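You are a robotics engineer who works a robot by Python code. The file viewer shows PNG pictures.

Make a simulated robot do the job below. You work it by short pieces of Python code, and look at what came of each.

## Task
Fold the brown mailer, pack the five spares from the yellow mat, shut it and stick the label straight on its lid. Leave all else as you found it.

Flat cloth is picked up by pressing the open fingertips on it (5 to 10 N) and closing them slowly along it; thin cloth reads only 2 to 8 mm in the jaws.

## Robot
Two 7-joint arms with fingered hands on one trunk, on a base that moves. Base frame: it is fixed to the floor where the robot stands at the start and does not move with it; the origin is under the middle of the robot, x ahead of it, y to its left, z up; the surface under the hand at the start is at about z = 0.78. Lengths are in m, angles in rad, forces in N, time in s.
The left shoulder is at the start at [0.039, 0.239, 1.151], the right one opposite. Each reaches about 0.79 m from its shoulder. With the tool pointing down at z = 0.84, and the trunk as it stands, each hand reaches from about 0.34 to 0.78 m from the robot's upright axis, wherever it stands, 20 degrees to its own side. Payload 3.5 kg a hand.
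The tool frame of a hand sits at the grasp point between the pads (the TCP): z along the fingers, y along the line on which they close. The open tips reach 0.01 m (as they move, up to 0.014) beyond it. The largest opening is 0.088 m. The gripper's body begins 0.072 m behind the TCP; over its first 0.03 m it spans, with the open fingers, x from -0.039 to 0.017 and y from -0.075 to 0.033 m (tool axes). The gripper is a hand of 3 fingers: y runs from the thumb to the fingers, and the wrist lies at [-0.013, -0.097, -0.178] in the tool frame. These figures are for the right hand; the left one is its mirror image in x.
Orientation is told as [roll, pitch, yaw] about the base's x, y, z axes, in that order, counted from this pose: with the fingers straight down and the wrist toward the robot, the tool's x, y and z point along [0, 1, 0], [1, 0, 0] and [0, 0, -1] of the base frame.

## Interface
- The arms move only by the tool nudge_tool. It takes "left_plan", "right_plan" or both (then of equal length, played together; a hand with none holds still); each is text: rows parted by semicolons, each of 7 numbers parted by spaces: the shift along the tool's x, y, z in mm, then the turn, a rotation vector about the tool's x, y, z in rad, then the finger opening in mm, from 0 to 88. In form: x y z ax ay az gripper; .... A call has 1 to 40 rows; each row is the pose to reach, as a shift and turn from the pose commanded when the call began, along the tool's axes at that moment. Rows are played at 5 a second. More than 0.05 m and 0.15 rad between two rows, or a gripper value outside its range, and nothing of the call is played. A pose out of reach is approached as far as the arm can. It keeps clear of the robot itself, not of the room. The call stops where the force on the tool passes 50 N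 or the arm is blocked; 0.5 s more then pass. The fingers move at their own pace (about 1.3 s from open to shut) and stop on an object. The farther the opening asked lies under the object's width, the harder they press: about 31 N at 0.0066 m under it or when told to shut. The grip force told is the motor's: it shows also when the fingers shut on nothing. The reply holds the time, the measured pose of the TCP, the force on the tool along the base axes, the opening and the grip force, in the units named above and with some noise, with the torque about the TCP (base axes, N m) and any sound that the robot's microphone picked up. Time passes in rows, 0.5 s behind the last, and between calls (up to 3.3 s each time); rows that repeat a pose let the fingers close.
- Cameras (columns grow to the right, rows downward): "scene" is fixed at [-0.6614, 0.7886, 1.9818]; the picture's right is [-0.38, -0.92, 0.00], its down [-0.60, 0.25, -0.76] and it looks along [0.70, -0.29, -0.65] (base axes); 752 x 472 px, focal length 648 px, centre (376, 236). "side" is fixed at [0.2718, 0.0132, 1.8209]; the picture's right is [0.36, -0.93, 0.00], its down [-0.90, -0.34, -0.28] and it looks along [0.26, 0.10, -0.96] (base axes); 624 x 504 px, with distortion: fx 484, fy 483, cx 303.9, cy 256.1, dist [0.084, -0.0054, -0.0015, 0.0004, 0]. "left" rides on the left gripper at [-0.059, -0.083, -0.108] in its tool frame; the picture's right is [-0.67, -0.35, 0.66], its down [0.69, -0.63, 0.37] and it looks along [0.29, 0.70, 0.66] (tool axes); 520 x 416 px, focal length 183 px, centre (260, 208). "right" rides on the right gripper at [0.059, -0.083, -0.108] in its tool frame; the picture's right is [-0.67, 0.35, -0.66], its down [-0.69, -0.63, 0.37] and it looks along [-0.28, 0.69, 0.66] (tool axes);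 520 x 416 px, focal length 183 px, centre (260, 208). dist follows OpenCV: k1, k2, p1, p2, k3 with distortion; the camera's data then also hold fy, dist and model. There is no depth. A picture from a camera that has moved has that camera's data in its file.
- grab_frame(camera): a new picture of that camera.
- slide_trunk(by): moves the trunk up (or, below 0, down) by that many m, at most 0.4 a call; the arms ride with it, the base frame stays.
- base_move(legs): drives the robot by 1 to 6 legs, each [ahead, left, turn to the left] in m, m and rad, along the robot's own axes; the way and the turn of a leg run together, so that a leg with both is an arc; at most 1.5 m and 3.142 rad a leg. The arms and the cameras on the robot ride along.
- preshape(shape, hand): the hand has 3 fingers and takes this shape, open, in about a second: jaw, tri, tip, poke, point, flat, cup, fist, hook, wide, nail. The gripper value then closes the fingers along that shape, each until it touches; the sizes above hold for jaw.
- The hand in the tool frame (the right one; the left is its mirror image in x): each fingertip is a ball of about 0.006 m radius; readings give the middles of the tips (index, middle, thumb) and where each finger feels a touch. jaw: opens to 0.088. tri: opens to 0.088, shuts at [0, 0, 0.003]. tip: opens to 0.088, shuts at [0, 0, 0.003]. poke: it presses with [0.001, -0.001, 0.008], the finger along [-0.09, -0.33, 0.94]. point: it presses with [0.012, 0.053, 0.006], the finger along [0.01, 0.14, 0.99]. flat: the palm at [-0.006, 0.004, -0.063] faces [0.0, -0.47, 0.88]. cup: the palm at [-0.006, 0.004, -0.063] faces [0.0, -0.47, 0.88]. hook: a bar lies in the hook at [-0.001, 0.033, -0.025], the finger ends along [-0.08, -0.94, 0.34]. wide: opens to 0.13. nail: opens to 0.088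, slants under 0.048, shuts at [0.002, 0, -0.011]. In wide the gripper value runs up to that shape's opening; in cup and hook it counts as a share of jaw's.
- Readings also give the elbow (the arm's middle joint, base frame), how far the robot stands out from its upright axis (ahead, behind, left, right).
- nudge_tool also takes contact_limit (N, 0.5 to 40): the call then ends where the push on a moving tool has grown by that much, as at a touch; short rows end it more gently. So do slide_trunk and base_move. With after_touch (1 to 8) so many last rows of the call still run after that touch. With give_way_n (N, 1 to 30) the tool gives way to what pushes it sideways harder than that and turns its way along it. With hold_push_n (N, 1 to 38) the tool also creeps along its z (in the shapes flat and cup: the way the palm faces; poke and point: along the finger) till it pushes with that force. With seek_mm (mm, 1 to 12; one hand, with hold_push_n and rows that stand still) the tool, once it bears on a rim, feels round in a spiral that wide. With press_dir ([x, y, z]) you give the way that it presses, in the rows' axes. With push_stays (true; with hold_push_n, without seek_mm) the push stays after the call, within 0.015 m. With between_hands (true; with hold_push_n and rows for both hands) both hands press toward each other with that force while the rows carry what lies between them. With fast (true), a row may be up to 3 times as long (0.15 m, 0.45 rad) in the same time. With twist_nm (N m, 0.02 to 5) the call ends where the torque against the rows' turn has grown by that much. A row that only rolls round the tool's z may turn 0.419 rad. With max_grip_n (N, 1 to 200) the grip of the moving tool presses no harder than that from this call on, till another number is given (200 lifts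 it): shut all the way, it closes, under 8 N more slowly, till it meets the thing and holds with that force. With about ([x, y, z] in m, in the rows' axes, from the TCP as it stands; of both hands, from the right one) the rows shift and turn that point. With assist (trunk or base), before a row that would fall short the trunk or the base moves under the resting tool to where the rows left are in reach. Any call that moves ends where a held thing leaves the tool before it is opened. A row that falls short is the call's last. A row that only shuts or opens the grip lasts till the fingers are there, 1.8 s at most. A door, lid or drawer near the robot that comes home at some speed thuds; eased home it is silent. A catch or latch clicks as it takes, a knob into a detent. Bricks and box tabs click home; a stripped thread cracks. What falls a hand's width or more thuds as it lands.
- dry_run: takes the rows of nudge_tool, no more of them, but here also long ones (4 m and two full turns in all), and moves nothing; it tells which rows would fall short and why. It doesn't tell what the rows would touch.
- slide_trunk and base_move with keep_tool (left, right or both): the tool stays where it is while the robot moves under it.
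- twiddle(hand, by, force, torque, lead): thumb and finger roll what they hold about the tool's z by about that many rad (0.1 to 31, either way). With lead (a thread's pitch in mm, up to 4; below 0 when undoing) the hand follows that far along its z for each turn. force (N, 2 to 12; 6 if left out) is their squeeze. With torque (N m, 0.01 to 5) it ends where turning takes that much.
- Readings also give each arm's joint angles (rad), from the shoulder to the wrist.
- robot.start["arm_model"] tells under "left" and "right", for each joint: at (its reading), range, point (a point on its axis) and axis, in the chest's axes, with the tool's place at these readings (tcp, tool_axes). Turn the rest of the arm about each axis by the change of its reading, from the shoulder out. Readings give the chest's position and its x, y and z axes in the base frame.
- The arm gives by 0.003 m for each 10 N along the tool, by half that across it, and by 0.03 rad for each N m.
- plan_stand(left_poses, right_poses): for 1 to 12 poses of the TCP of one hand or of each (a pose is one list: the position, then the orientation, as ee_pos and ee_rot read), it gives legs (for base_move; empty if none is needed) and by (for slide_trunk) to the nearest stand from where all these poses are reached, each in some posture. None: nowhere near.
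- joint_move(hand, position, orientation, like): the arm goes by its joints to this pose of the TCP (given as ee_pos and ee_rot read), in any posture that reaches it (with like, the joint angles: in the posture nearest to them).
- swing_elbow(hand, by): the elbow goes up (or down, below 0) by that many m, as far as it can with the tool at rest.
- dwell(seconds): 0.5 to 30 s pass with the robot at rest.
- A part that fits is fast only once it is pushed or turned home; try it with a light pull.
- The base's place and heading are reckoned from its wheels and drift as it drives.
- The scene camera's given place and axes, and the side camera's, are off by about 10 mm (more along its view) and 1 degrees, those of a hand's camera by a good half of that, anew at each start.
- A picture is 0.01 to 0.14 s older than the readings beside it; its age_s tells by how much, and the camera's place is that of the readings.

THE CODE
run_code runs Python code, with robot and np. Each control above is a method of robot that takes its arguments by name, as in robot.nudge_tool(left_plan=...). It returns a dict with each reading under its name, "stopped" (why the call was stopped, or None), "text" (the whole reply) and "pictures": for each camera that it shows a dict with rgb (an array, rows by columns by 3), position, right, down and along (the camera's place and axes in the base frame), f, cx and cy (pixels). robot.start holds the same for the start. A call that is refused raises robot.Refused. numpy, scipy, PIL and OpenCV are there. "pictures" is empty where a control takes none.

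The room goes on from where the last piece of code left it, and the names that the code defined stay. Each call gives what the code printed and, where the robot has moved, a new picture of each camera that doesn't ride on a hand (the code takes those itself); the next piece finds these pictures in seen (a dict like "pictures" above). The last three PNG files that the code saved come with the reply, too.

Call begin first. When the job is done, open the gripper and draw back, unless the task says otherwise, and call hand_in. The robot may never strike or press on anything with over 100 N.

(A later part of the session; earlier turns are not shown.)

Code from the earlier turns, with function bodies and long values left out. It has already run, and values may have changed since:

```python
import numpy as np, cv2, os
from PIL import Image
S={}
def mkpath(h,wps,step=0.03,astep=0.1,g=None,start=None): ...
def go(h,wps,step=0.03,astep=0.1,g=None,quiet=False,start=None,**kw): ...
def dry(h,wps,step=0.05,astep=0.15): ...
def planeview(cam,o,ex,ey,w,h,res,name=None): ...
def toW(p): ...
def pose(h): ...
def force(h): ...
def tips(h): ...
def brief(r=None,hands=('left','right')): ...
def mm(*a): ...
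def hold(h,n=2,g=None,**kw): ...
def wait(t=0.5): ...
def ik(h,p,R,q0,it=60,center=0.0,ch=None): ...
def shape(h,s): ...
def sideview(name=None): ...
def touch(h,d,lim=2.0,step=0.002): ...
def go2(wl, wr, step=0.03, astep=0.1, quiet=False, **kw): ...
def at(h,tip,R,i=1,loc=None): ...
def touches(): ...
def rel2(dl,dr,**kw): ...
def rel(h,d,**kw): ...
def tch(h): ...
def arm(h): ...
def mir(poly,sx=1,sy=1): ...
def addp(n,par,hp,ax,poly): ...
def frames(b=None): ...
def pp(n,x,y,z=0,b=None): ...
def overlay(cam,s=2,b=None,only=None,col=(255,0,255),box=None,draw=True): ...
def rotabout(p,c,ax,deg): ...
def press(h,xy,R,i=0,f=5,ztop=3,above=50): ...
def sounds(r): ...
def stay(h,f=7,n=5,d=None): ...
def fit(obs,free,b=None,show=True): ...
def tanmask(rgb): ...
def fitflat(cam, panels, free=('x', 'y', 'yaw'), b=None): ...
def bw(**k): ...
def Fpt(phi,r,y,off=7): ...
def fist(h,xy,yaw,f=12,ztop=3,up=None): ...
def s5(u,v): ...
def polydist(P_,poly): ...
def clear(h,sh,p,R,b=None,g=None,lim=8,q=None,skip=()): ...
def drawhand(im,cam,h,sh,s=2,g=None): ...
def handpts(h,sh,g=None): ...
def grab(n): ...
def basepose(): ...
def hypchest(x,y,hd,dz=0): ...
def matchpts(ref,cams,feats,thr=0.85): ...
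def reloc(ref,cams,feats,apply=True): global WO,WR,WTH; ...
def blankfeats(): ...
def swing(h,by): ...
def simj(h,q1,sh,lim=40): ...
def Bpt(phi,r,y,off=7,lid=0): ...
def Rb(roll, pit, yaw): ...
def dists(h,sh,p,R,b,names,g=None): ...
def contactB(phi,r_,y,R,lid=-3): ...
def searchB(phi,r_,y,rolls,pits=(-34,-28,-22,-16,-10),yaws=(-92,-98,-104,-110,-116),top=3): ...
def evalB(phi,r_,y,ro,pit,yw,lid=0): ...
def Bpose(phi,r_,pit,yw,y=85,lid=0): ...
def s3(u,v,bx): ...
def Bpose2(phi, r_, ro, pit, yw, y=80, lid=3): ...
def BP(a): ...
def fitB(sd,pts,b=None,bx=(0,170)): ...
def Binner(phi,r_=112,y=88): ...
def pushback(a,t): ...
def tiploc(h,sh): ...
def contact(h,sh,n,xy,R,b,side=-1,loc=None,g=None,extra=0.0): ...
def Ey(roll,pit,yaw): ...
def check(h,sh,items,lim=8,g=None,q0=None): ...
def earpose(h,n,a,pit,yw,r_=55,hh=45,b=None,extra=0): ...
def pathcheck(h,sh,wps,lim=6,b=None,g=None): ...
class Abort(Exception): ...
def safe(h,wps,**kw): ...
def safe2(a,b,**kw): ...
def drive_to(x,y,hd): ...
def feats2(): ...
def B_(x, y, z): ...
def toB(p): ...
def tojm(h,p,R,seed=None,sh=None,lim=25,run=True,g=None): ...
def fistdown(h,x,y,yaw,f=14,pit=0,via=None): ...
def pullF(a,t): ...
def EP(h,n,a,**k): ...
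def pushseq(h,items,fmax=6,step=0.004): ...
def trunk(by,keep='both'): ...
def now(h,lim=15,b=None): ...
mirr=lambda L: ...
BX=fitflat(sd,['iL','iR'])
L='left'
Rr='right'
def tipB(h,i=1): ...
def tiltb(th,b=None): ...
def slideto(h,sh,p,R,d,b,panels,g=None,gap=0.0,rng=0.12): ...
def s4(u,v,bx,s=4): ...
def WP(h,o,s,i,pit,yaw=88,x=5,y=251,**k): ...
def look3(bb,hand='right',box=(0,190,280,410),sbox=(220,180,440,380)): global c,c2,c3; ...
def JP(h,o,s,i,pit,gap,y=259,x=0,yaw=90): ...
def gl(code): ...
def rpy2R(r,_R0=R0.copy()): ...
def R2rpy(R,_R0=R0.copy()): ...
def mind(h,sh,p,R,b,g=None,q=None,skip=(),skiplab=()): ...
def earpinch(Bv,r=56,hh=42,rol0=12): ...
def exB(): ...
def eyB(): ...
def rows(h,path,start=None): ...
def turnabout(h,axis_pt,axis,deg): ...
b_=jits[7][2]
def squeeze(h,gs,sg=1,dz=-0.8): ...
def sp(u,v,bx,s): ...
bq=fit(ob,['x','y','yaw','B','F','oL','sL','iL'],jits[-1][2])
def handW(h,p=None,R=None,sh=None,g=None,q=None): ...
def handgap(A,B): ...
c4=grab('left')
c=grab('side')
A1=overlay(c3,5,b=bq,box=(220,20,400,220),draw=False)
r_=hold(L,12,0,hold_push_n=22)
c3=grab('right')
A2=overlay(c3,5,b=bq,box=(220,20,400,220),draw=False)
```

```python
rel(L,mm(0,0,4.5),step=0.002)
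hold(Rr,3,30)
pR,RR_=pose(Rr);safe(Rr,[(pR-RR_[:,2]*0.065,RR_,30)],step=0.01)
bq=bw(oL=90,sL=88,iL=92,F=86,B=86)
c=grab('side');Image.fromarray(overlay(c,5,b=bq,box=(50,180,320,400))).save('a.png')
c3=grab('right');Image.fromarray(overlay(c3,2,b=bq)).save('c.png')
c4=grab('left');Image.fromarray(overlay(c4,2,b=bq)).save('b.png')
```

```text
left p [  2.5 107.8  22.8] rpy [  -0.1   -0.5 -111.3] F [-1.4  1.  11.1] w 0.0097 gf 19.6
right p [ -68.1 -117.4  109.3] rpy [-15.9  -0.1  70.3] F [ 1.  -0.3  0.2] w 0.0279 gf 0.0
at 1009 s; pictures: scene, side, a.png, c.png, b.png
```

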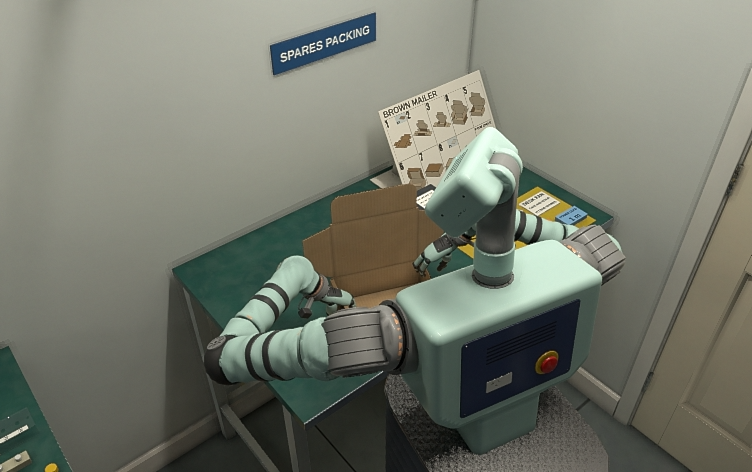

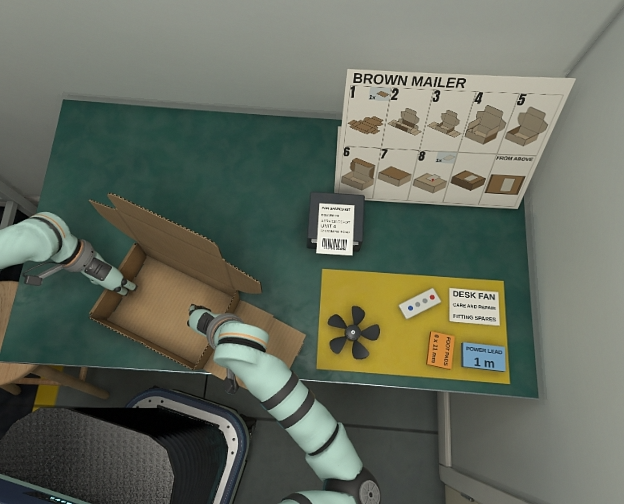

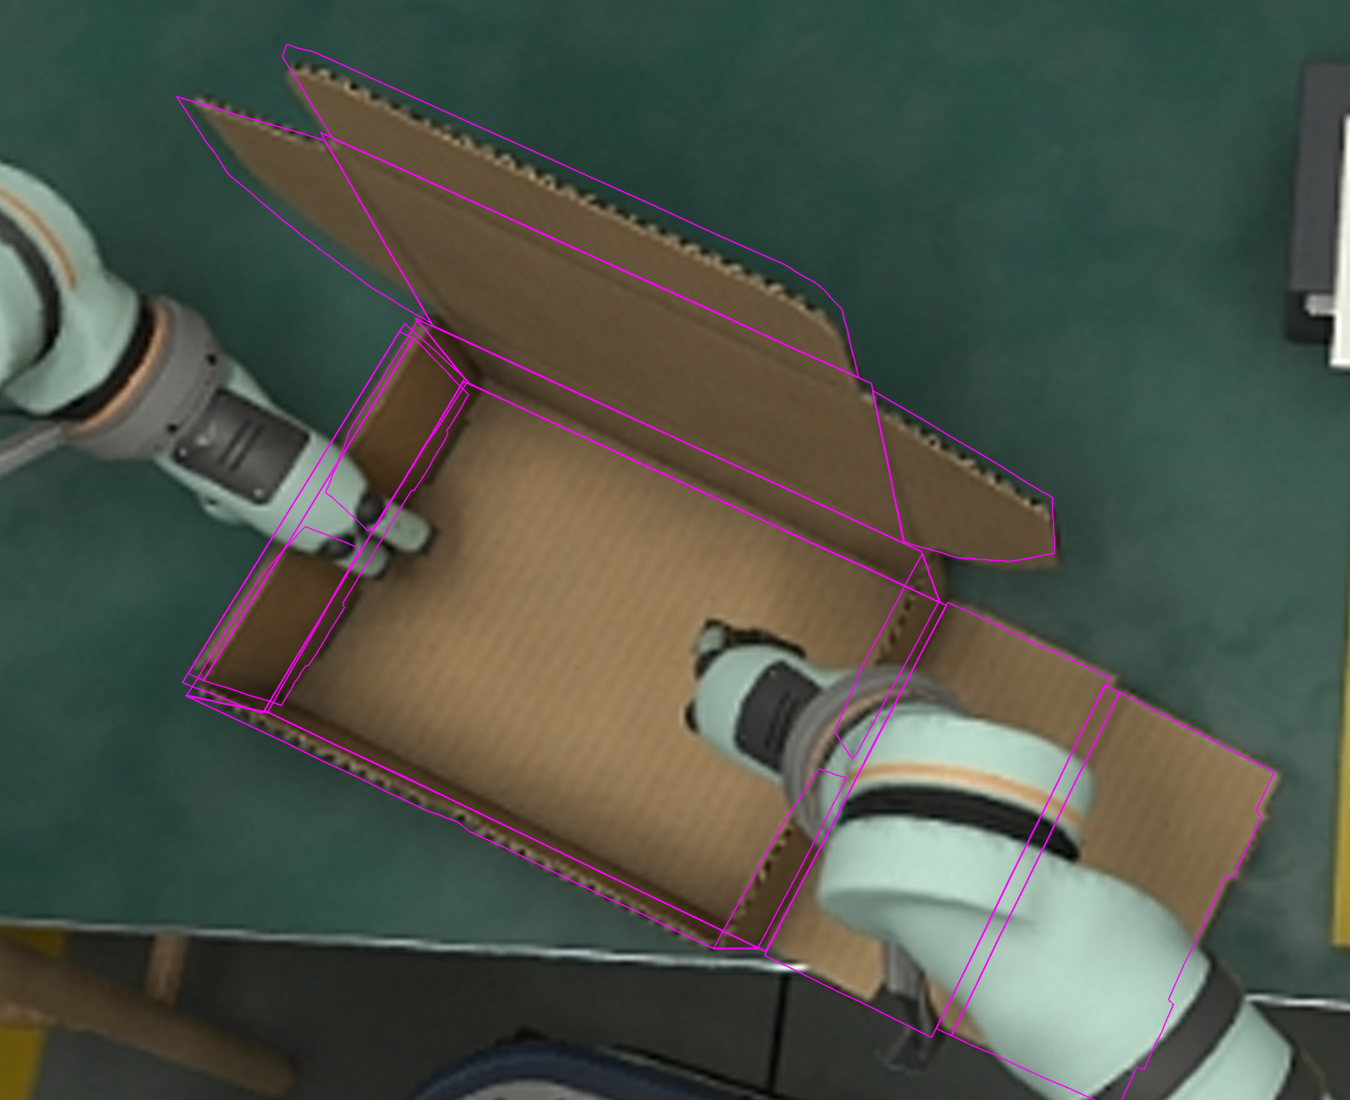

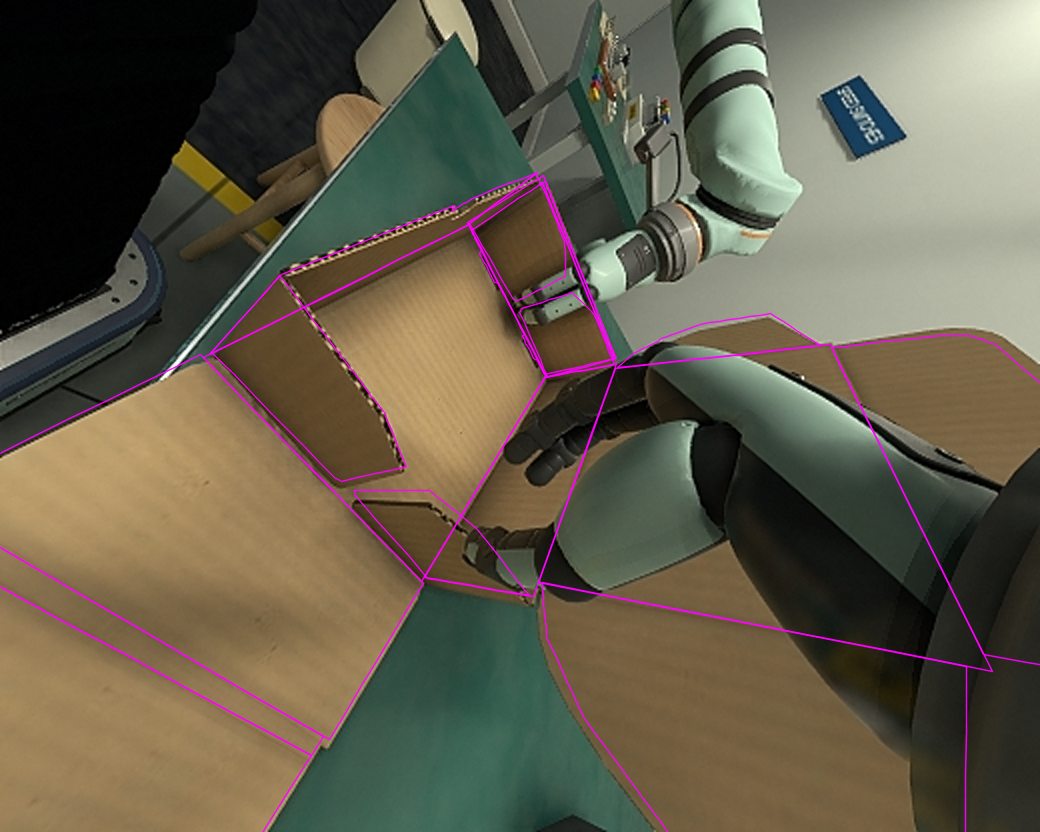

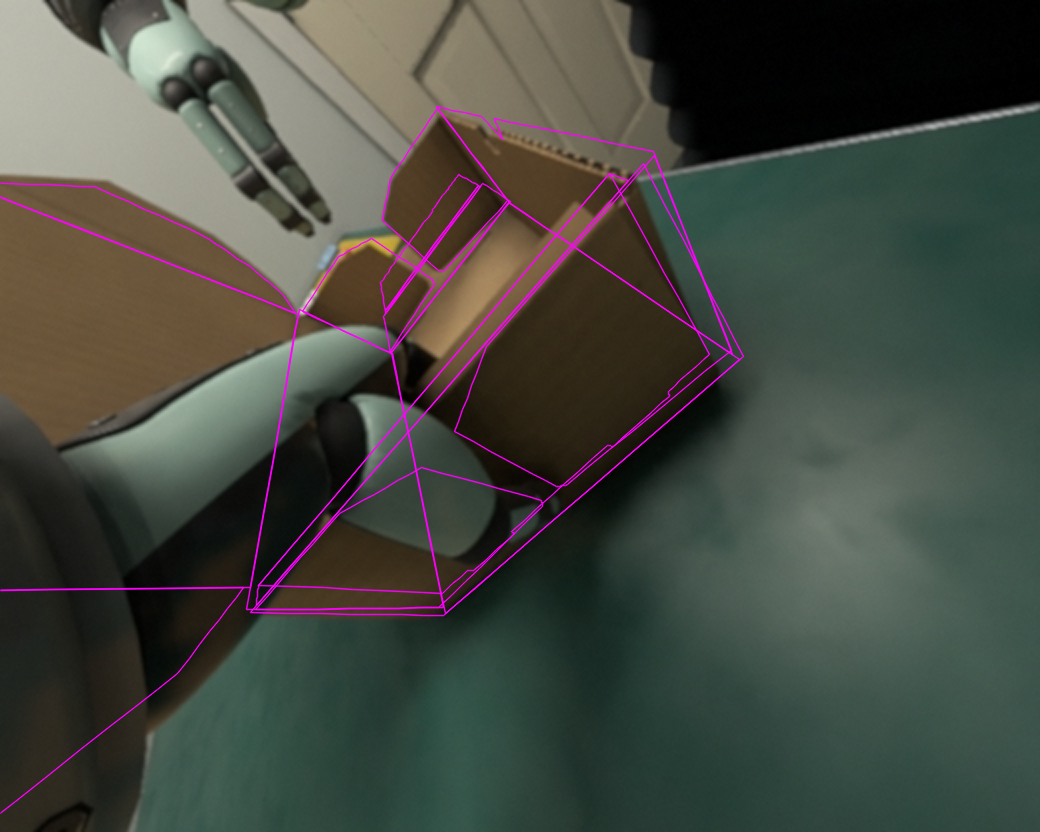

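```python
bx=(50,180)
ob=[(c,'F',(-159,118,0),sp(196,688,bx,5)),(c,'F',(-159,-118,0),sp(722,945,bx,5)),(c,'oR',(83,-121,1.5),sp(952,598,bx,5)),(c,'oR',(83,-200,1.5),sp(1114,680,bx,5)),(c,'iR',(76.5,-282.5,1.5),sp(1280,775,bx,5)),(c,'wR',(290,-180,0),sp(1050,512,bx,5)),(c,'wL',(290,180,0),sp(198,102,bx,5)),(c,'B',(160.5,-118,0),sp(930,553,bx,5)),
(c4,'oL',(-83,121,-1.5),sp(727,355,(0,0),2)),(c4,'oL',(83,121,-1.5),sp(443,612,(0,0),2)),(c4,'oL',(-83,200,-1.5),sp(610,203,(0,0),2)),(c4,'sL',(-79,207,-1.5),sp(577,202,(0,0),2)),(c4,'F',(-159,118,0),sp(632,176,(0,0),2)),(c4,'oL',(83,200,-1.5),sp(250,612,(0,0),2))]
bq=fit(ob,['x','y','yaw','B','lid','F','oL','sL'],bq);bq['iL']=181-bq['sL']
BX.update({k:bq[k] for k in ['x','y','yaw','B','lid','F','oL','sL','iL']})
print(toB(tips(L)),toB(pp('sL',-48,207,-1.5)),toB(pp('sL',-48,200,-1.5)))
Image.fromarray(overlay(c4,2,b=bq)).save('b.png')
Rp=Ey(0,-15,90);locF=mm(-2,6,3)
for x_ in (-48,-55):
    wP=at(Rr,B_(x_,114.5,88),Rp,loc=locF)
    q_,e_,_=ik(Rr,*wP,S['right_joint angles'],center=0.2);print(np.round(q_,2),round(e_,4),clear(Rr,'jaw',*wP,g=0,q=q_,lim=8),handgap(handW(Rr,*wP,g=0,q=q_),handW(L)))
```

```text
{'x': -33.7, 'y': -6.7, 'yaw': -22.4, 'B': 87.6, 'lid': -4.1, 'F': 84.5, 'oL': 90.3, 'sL': 102.5} res [ 0.2 -0.6 -0.7  0.7  1.6  0.4  1.3 -0.3  0.8  0.2  1.8  0.6 -1.6 -0.8  0.6  0.4 -1.7  7.4 -5.6  1.8  1.2 -5.   1.4 -1.  -2.  -2.  -4.1 -0.4]
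[[-13.9 110.1  20.3]
 [  0.4 109.2  21. ]
 [-10.2 126.7  21.8]] [-48.  113.4  80.4] [-48.  120.2  82. ]
[ 0.83  0.34 -0.92  1.81  1.24 -1.13  0.14] 0.0 index2~iL:2 index2~sL:2 middle2~iL:2 middle2~sL:2 index2~eFL:3 index2~oL:3 middle2~eFL:3 middle2~oL:3 thumb2~iL:6 thumb2~sL:6 (7, 'middle1', 'palm')
[ 0.82  0.34 -0.93  1.84  1.22 -1.13  0.17] 0.0 index2~iL:2 index2~sL:2 middle2~iL:2 middle2~sL:2 index2~eFL:3 index2~oL:3 middle2~eFL:3 middle2~oL:3 thumb2~iL:6 thumb2~sL:6 (14, 'middle1', 'palm')
at 1009 s; pictures: b.png
```

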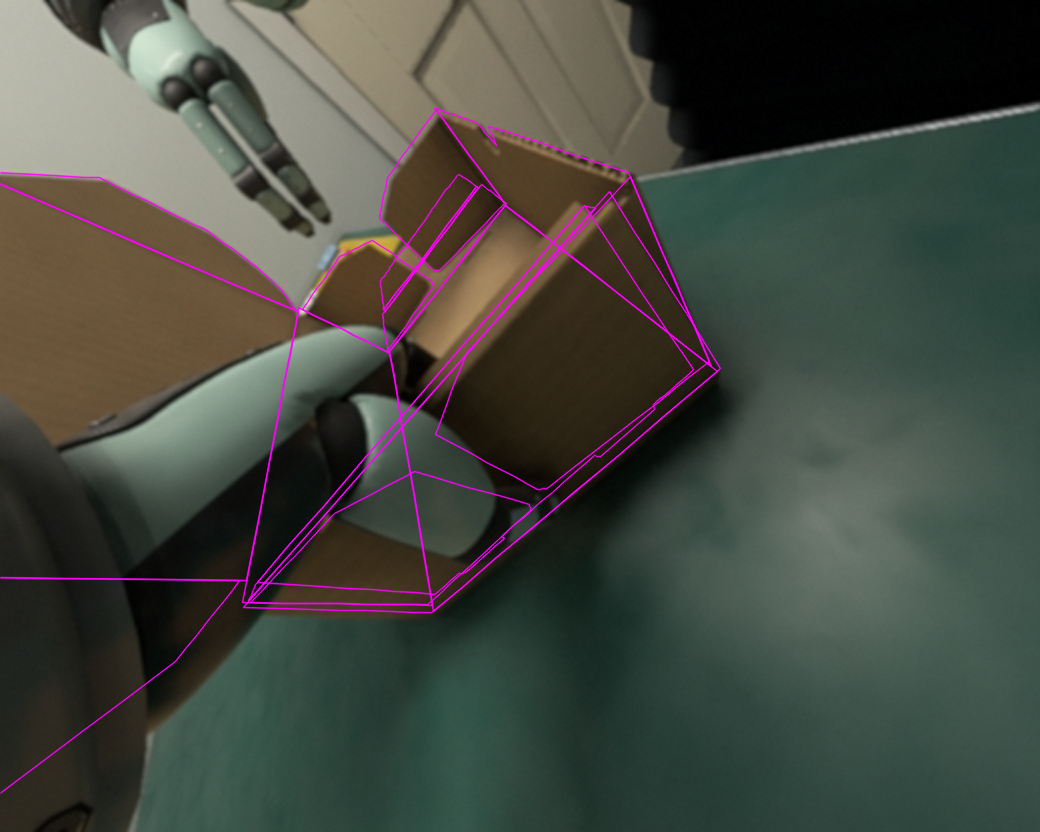

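```python
BX.update(sL=88,iL=93,oL=90)
wP=at(Rr,B_(-57,115.5,97),Rp,loc=locF)
route=[(B_(-30,-40,130),Ey(0,-15,90),0),(wP[0]-eyB()*0.04+mm(0,0,15),Rp,0),(wP[0],Rp,0)]
print(pathcheck(Rr,'jaw',route,lim=6,g=10),dry(Rr,route)[:30])
safe(Rr,route,step=0.015,astep=0.06);print(toB(tips(Rr)));arm(Rr)
c3=grab('right');Image.fromarray(overlay(c3,4,box=(130,60,400,330),draw=False)).save('c.png')
c4=grab('left');Image.fromarray(overlay(c4,3,box=(100,0,420,330),draw=False)).save('b.png')
```

```text
0 every row is in reach
right fi
right p [-46.  115.9  95.9] rpy [ -0.2 -15.1  67.9] F [-0.  -0.8 -0.3] w 0.0002 gf 14.9
[[-63.9 107.9  93.8]
 [-48.5 111.3  92.4]
 [-56.8 110.2  95.8]]
right q [0.735, 0.26, -0.812, 1.861, 1.237, -1.295, 0.133] elbow [-258. -232.  150.] wrist [-89. -21. 245.]
at 1014 s; pictures: scene, side, c.png, b.png
```

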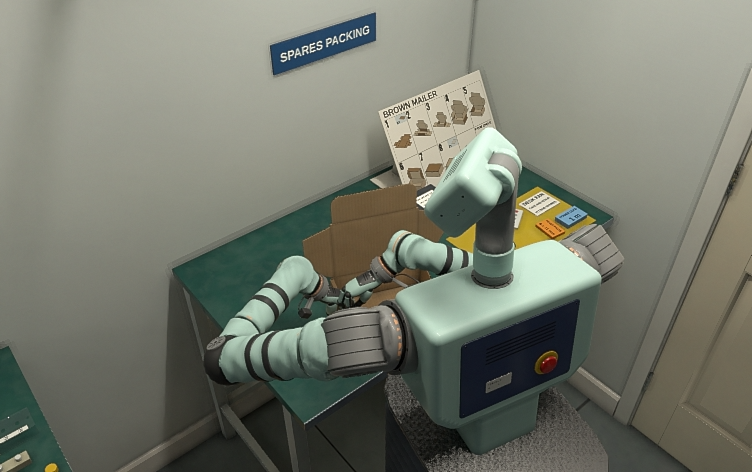

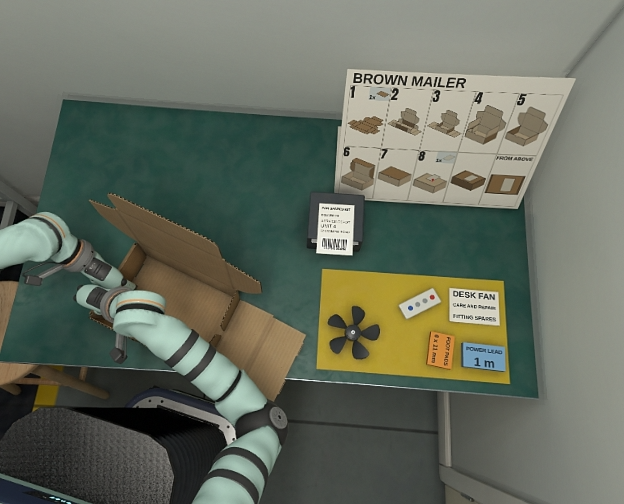

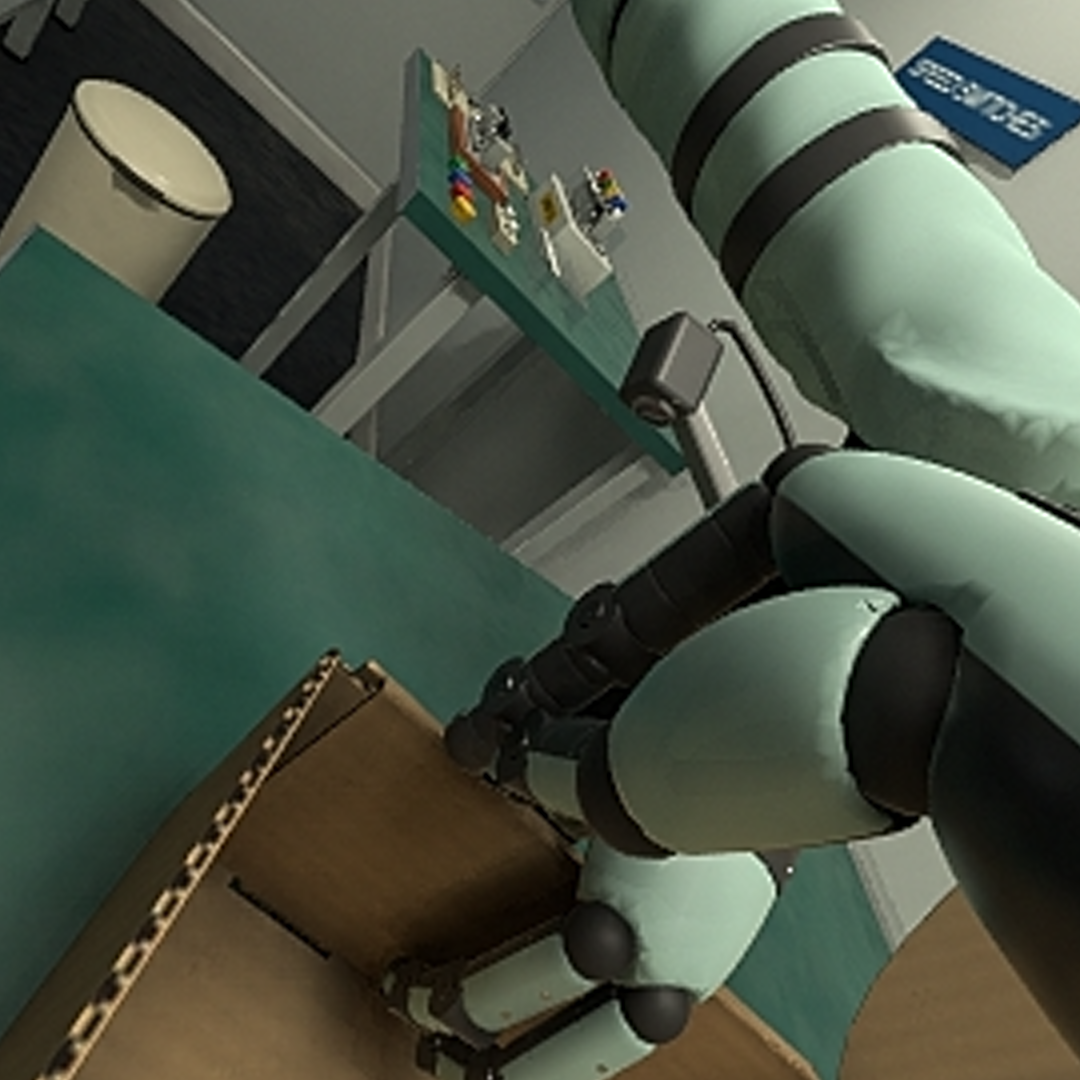

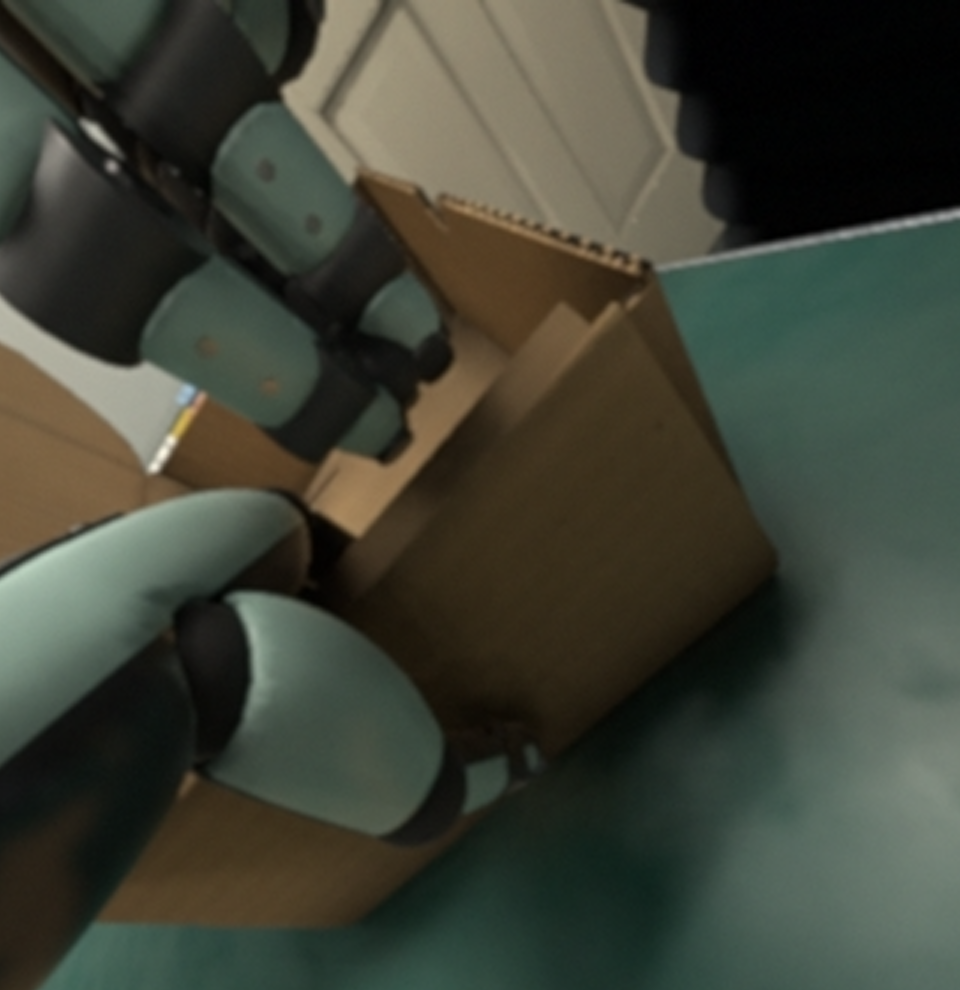

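```python
rel(L,mm(0,0,3),step=0.002,max_grip_n=5)
rel(Rr,eyB()*0.0055,step=0.003,quiet=True)
r_=touch(Rr,mm(0,0,-12),2,0.001);print(r_['stopped'],toB(tips(Rr)),tch(Rr))
c4=grab('left');A1=overlay(c4,4,box=(200,40,400,280),draw=False)
for f_ in (12,25):
    r_=hold(Rr,8,0,hold_push_n=f_,press_dir=[float(x) for x in pose(Rr)[1].T@np.array([0,0,-1.])]);brief(r_);print(toB(tips(Rr)),tch(Rr))
c4=grab('left');A2=overlay(c4,4,box=(200,40,400,280),draw=False);Image.fromarray(np.hstack([A1,A2])).save('b.png')
c3=grab('right');Image.fromarray(overlay(c3,5,box=(130,160,330,360),draw=False)).save('c.png')
```

```text
left p [  3.4 108.8  21.9] rpy [  -0.2   -0.4 -111.3] F [-0.8 -2.6  4.9] w 0.0096 gf 5.7
stopped in row 8 (right hand): the force on the tool changed by as much as was asked; the commanded pose now lies on the row's line, as far along as the tool got [[-62.3 111.7  90.1]
 [-47.4 118.6  88.6]
 [-55.3 115.3  92.5]] None
left p [  3.2 108.7  22.1] rpy [  -0.3   -0.3 -111.4] F [-1.  -1.1  1.4] w 0.01 gf 5.1
right p [-43.5 121.   92.3] rpy [ -0.3 -15.5  68.1] F [-0.6  0.8 10.2] w 0.0002 gf 4.9
[[-62.1 111.7  89.8]
 [-47.3 118.6  88.3]
 [-55.2 115.3  92.3]] [None, [-0.0113, 0.0009, 0.0079], None]
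left p [  3.  108.6  22. ] rpy [  -0.2   -0.3 -111.4] F [-0.3 -0.2  0.3] w 0.0099 gf 5.3
right p [-44.9 121.1  92.6] rpy [ -0.7 -15.8  68.1] F [ 0.1  0.8 22.6] w 0.0002 gf 4.9
[[-63.5 111.3  90. ]
 [-49.2 117.6  89.1]
 [-56.5 114.9  92.6]] [None, [-0.0123, 0.0021, 0.0088], None]
at 1024 s; pictures: scene, side, b.png, c.png
```

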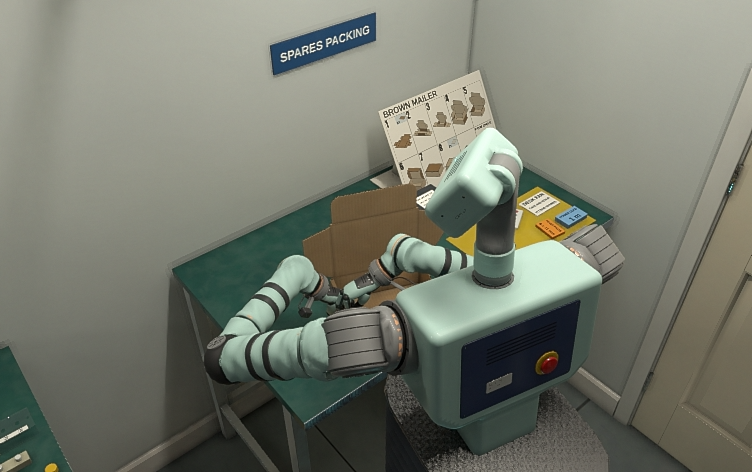

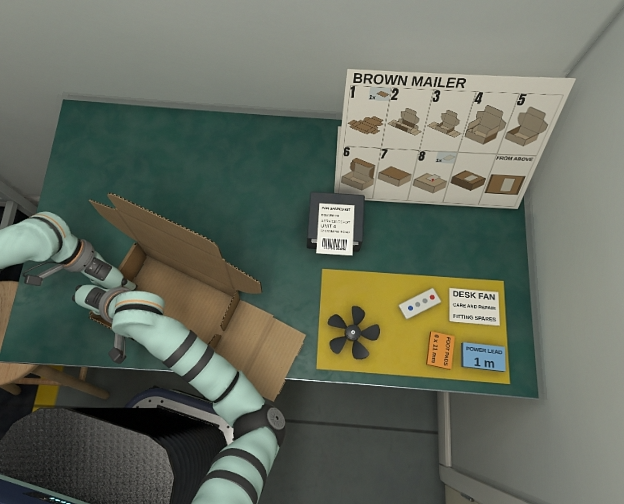

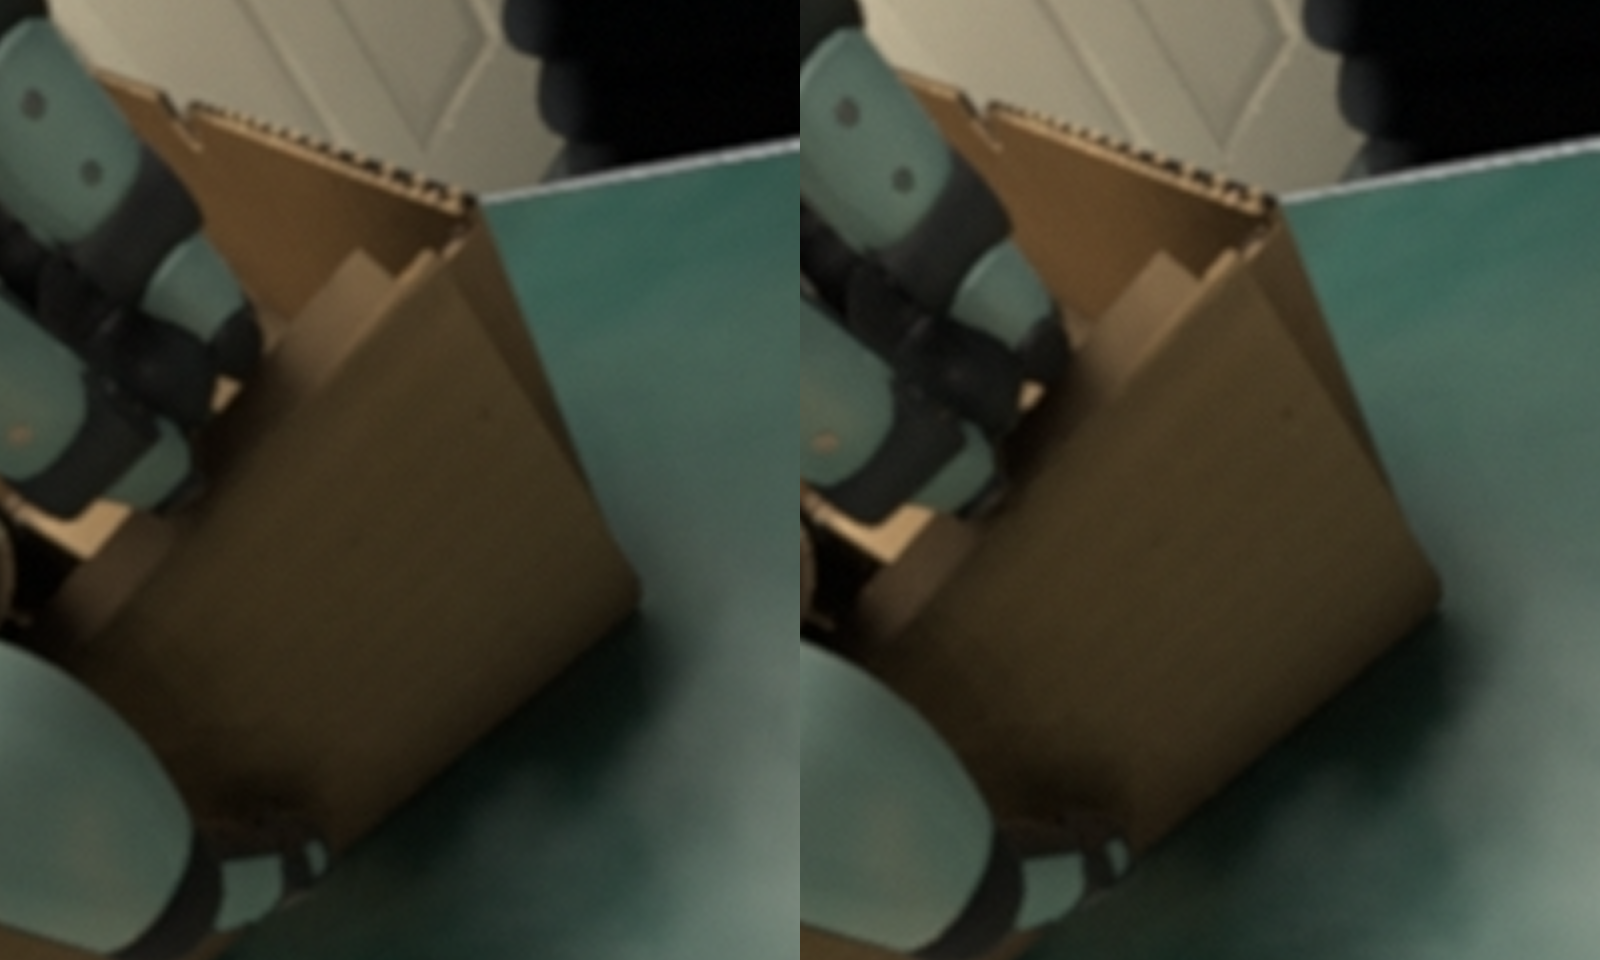

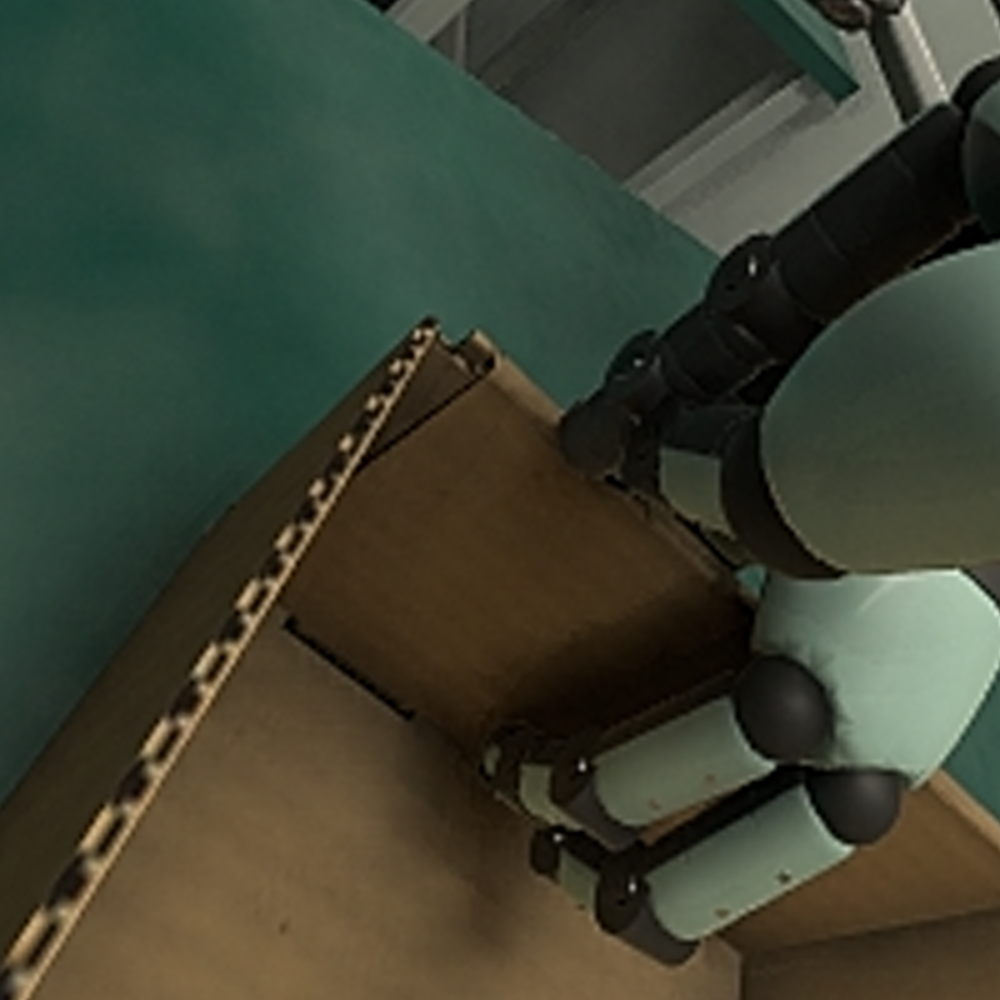

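```python
print(list(S.keys()))
r_=hold(L,3,22);wait(1);brief();print(toB(tips(L)),tch(L))
c3=grab('right');Image.fromarray(overlay(c3,5,box=(130,160,330,360),draw=False)).save('c.png')
c4=grab('left');Image.fromarray(overlay(c4,4,box=(200,40,400,280),draw=False)).save('b.png')
```

```text
['stopped', 'time_s', 'left_ee_pos', 'left_ee_rot', 'left_wrist_force', 'left_wrist_torque', 'left_gripper_width', 'left_grasp_force', 'left_shape', 'left_fingertips', 'left_joint angles', 'left_elbow', 'right_ee_pos', 'right_ee_rot', 'right_wrist_force', 'right_wrist_torque', 'right_gripper_width', 'right_grasp_force', 'right_shape', 'right_fingertips', 'right_joint angles', 'right_elbow', 'trunk travel left (down, up)', 'robot x, y, heading', 'stands out', 'chest position', 'chest axes', 'arm_model', 'text', "right joints allow a turn about the tool's z of", "left joints allow a turn about the tool's z of", 'left_mean force', 'right_mean force', 'right hand out of reach, approached as far as the arm can', 'left hand out of reach, approached as far as the arm can', 'left_touch', 'stopped in row 18 (left hand)', 'stopped in row 11 (left hand)', 'right_touch', 'stopped in row 13 (left hand)', 'stopped in row 15 (left hand)', 'stopped in row 12 (left hand)', 'stopped in row 11 (right hand)', 'left_still pressing with', 'stopped in row 13 (right hand)', 'stopped in row 19 (left hand)', 'stopped in row 19 (right hand)', 'stopped in row 26 (right hand)', 'right_still pressing with', 'stopped in row 7 (right hand)', 'stopped in row 17 (left hand)', 'stopped in row 14 (right hand)', 'stopped in row 15 (right hand)', 'stopped in row 10 (right hand)', 'stopped in row 3 (left hand)', 'stopped in row 2 (left hand)', 'stopped in row 8 (right hand)']
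left p [  3.5 106.6  21.8] rpy [  -0.2   -0.2 -111.3] F [-0.5  0.1  0.2] w 0.0236 gf 0.1
right p [-44.9 121.2  92.4] rpy [ -0.7 -15.8  68.1] F [ 0.6  0.5 23.8] w 0.0002 gf 5.5
[[-13.1 102.3  18.7]
 [  0.6 101.6  18.4]
 [ -8.7 136.1  19.7]] None
at 1027 s; pictures: scene, side, c.png, b.png
```

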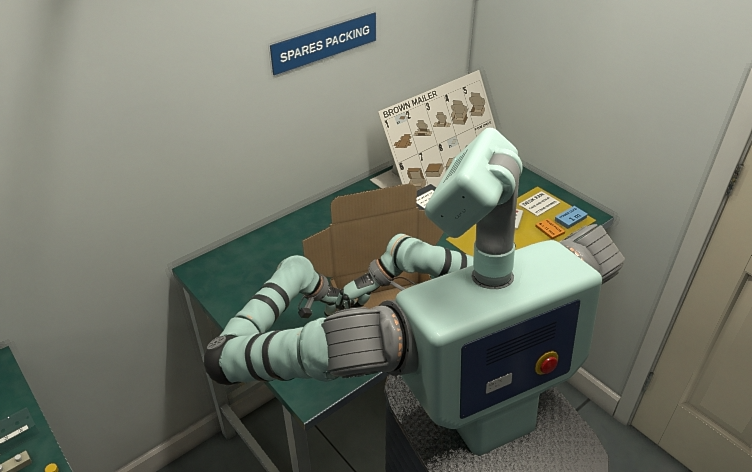

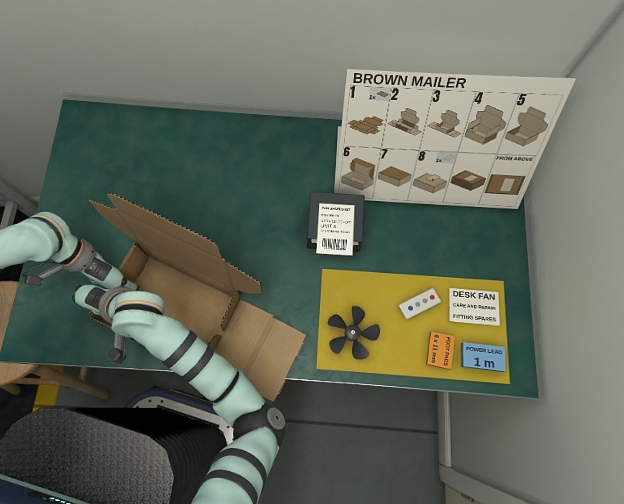

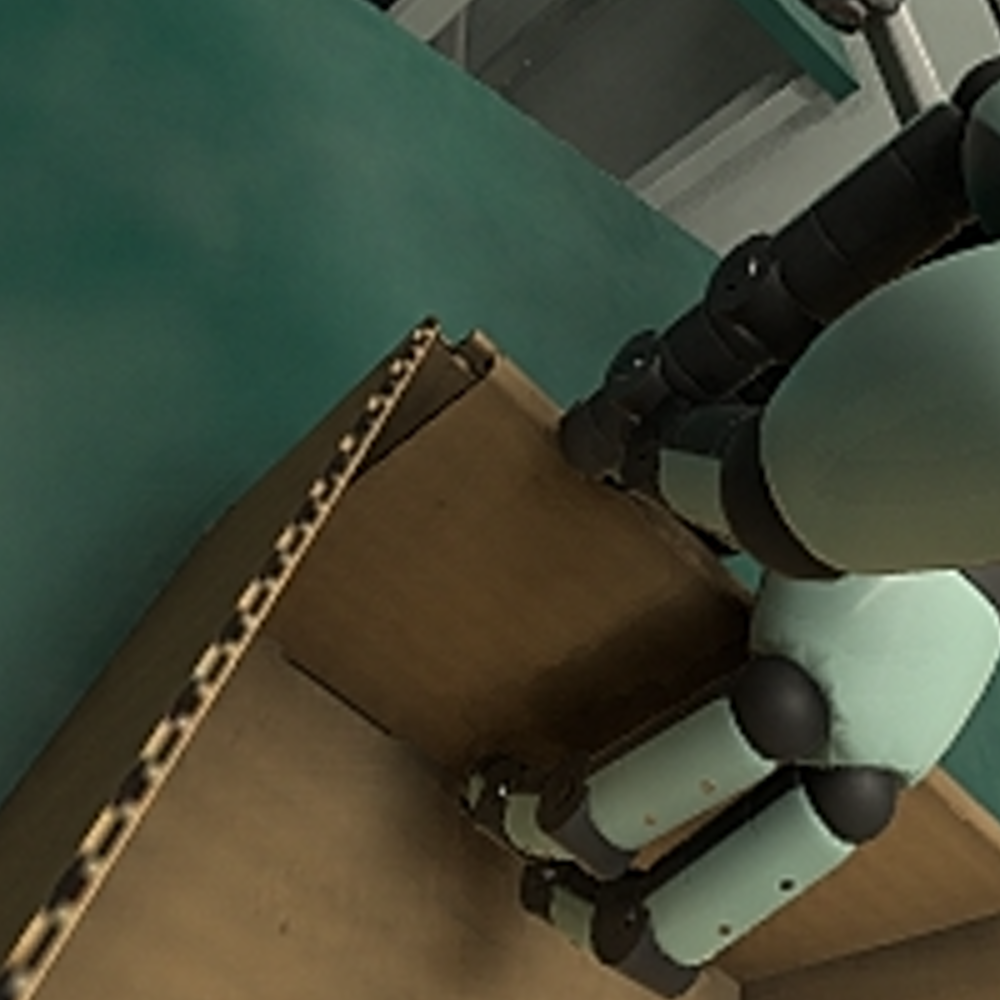

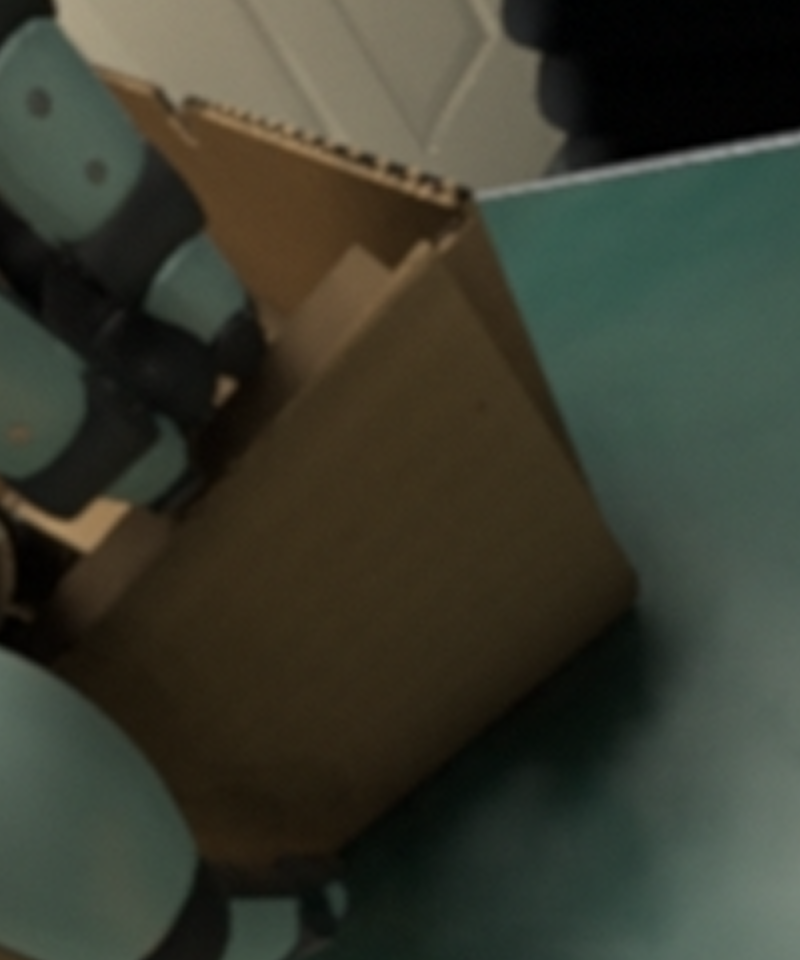

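```python
pL,RL=pose(L)
BX.update(sL=82,iL=93)
Rv=Ey(0,-30,0)
route=[(pL+mm(0,0,75)+exB()*0.008,RL,24),(B_(10,190,110),Ey(0,-10,-80),24),(B_(0,200,80),Ey(0,-25,-25),10),(B_(-12,180,42),Rv,10)]
q_=np.array(S['left_joint angles']);HR=handW(Rr)
for p_,R_,g_ in mkpath(L,route,0.025,0.2):
    q_,e_,_=ik(L,p_,R_,q_,center=0.2);print(toB(p_),np.round(q_,1),round(e_,3),handgap(handW(L,p_,R_,g=g_,q=q_),HR),mind(L,'jaw',p_,R_,BX,g_,q_))
print(dry(L,route)[:200])
```

```text
[ -6.7 118.9  40.5] [ 0.8  0.8 -0.8  1.7  1.9 -1.4 -0.5] 0.0 (17, 'thumb0', 'middle0') (np.float64(2.1), np.str_('middle2'), 'iL')
[ -4.7 118.9  59.3] [ 0.8  0.8 -0.8  1.7  2.  -1.4 -0.5] 0.0 (20, 'thumb0', 'middle0') (np.float64(3.8), np.str_('middle2'), 'iL')
[ -2.7 118.9  78. ] [ 0.8  0.8 -0.8  1.8  2.  -1.5 -0.5] 0.0 (20, 'palm', 'palm') (np.float64(5.4), np.str_('middle2'), 'iL')
[ -0.7 118.9  96.8] [ 0.9  0.9 -0.8  1.8  2.  -1.5 -0.4] 0.0 (20, 'palm', 'palm') (np.float64(10.9), np.str_('middle2'), 'sL')
[  2.9 142.6 101.2] [ 0.8  0.9 -0.6  1.8  2.1 -1.5 -0.5] 0.0 (27, 'index0', 'palm') (np.float64(12.2), np.str_('middle2'), 'oL')
[  6.4 166.3 105.6] [ 0.7  0.9 -0.5  1.7  2.1 -1.5 -0.5] 0.0 (39, 'index0', 'palm') (np.float64(29.4), np.str_('index2'), 'sL')
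[ 10. 190. 110.] [ 0.6  0.9 -0.4  1.7  2.2 -1.6 -0.5] 0.0 (55, 'index0', 'middle0') (np.float64(51.7), np.str_('index2'), 'sL')
[  8. 192. 104.] [ 0.5  0.8 -0.3  1.8  2.  -1.4 -0.5] 0.0 (58, 'index0', 'middle0') (np.float64(56.1), np.str_('index2'), 'sL')
[  6. 194.  98.] [ 0.4  0.8 -0.2  1.9  1.8 -1.3 -0.4] 0.0 (60, 'index0', 'middle0') (np.float64(56.3), np.str_('index2'), 'sL')
[  4. 196.  92.] [ 0.3  0.8 -0.2  2.   1.6 -1.1 -0.2] 0.0 (61, 'index0', 'middle0') (np.float64(57.5), np.str_('index2'), 'oL')
[  2. 198.  86.] [ 0.2  0.8 -0.2  2.1  1.3 -0.9 -0.1] 0.0 (63, 'index0', 'middle0') (np.float64(59.7), np.str_('index2'), 'oL')
[  0. 200.  80.] [ 0.1  0.7 -0.2  2.1  1.  -0.9  0.2] 0.0 (64, 'palm', 'middle0') (np.float64(62.5), np.str_('index2'), 'oL')
[ -4.  193.3  67.3] [-0.   0.6 -0.2  2.2  0.7 -0.9  0.3] 0.0 (51, 'thumb0', 'middle0') (np.float64(53.5), np.str_('thumb2'), 'table')
[ -8.  186.7  54.7] [-0.1  0.4 -0.2  2.2  0.4 -0.9  0.4] 0.0 (38, 'palm', 'middle0') (np.float64(40.6), np.str_('thumb2'), 'table')
[-12. 180.  42.] [-0.1  0.3 -0.3  2.2  0.1 -0.9  0.6] 0.0 (26, 'palm', 'middle0') (np.float64(27.7), np.str_('thumb2'), 'table')
every row is in reach
left fingertips at the last pose, as now bent (base frame): [[0.375, 0.512, 0.829], [0.376, 0.527, 0.829], [0.346, 0.519, 0.812]]
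at 1027 s; pictures: scene, side
```

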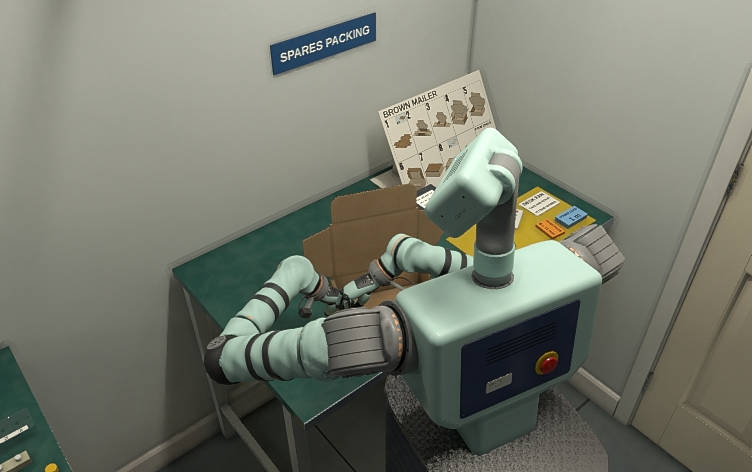

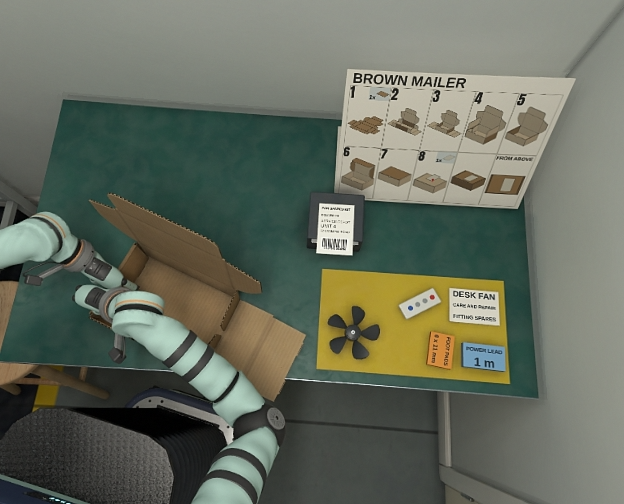

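```python
route[-1]=(B_(-8,178,48),Rv,10)
safe(L,route[:1],step=0.008,quiet=True);print(np.round(force(L),1))
safe(L,route[1:],step=0.02,astep=0.08);brief()
c4=grab('left');print(toB(c4['position']))
planeview(c4,B_(-79,140,105),-eyB(),np.array([0,0,-1.]),0.06,0.06,0.00006,'a.png')
Image.fromarray(overlay(c4,2)).save('b.png')
c3=grab('right');Image.fromarray(overlay(c3,4,box=(120,160,350,400),draw=False)).save('c.png')
```

```text
[0.5 1.3 0.1]
left p [ 27.5 161.   48.7] rpy [ -0.3 -30.2 -22. ] F [ 0.2 -0.6  0.7] w 0.0082 gf 0.1
left p [ 27.5 161.   48.7] rpy [ -0.3 -30.2 -22. ] F [ 0.2 -0.6  0.7] w 0.0082 gf 0.1
right p [-44.8 121.4  92.2] rpy [ -0.9 -15.7  68.2] F [ 1.2  1.5 24.4] w 0.0002 gf 5.2
[-124.2  126.7   98.9]
at 1035 s; pictures: scene, side, a.png, b.png, c.png
```

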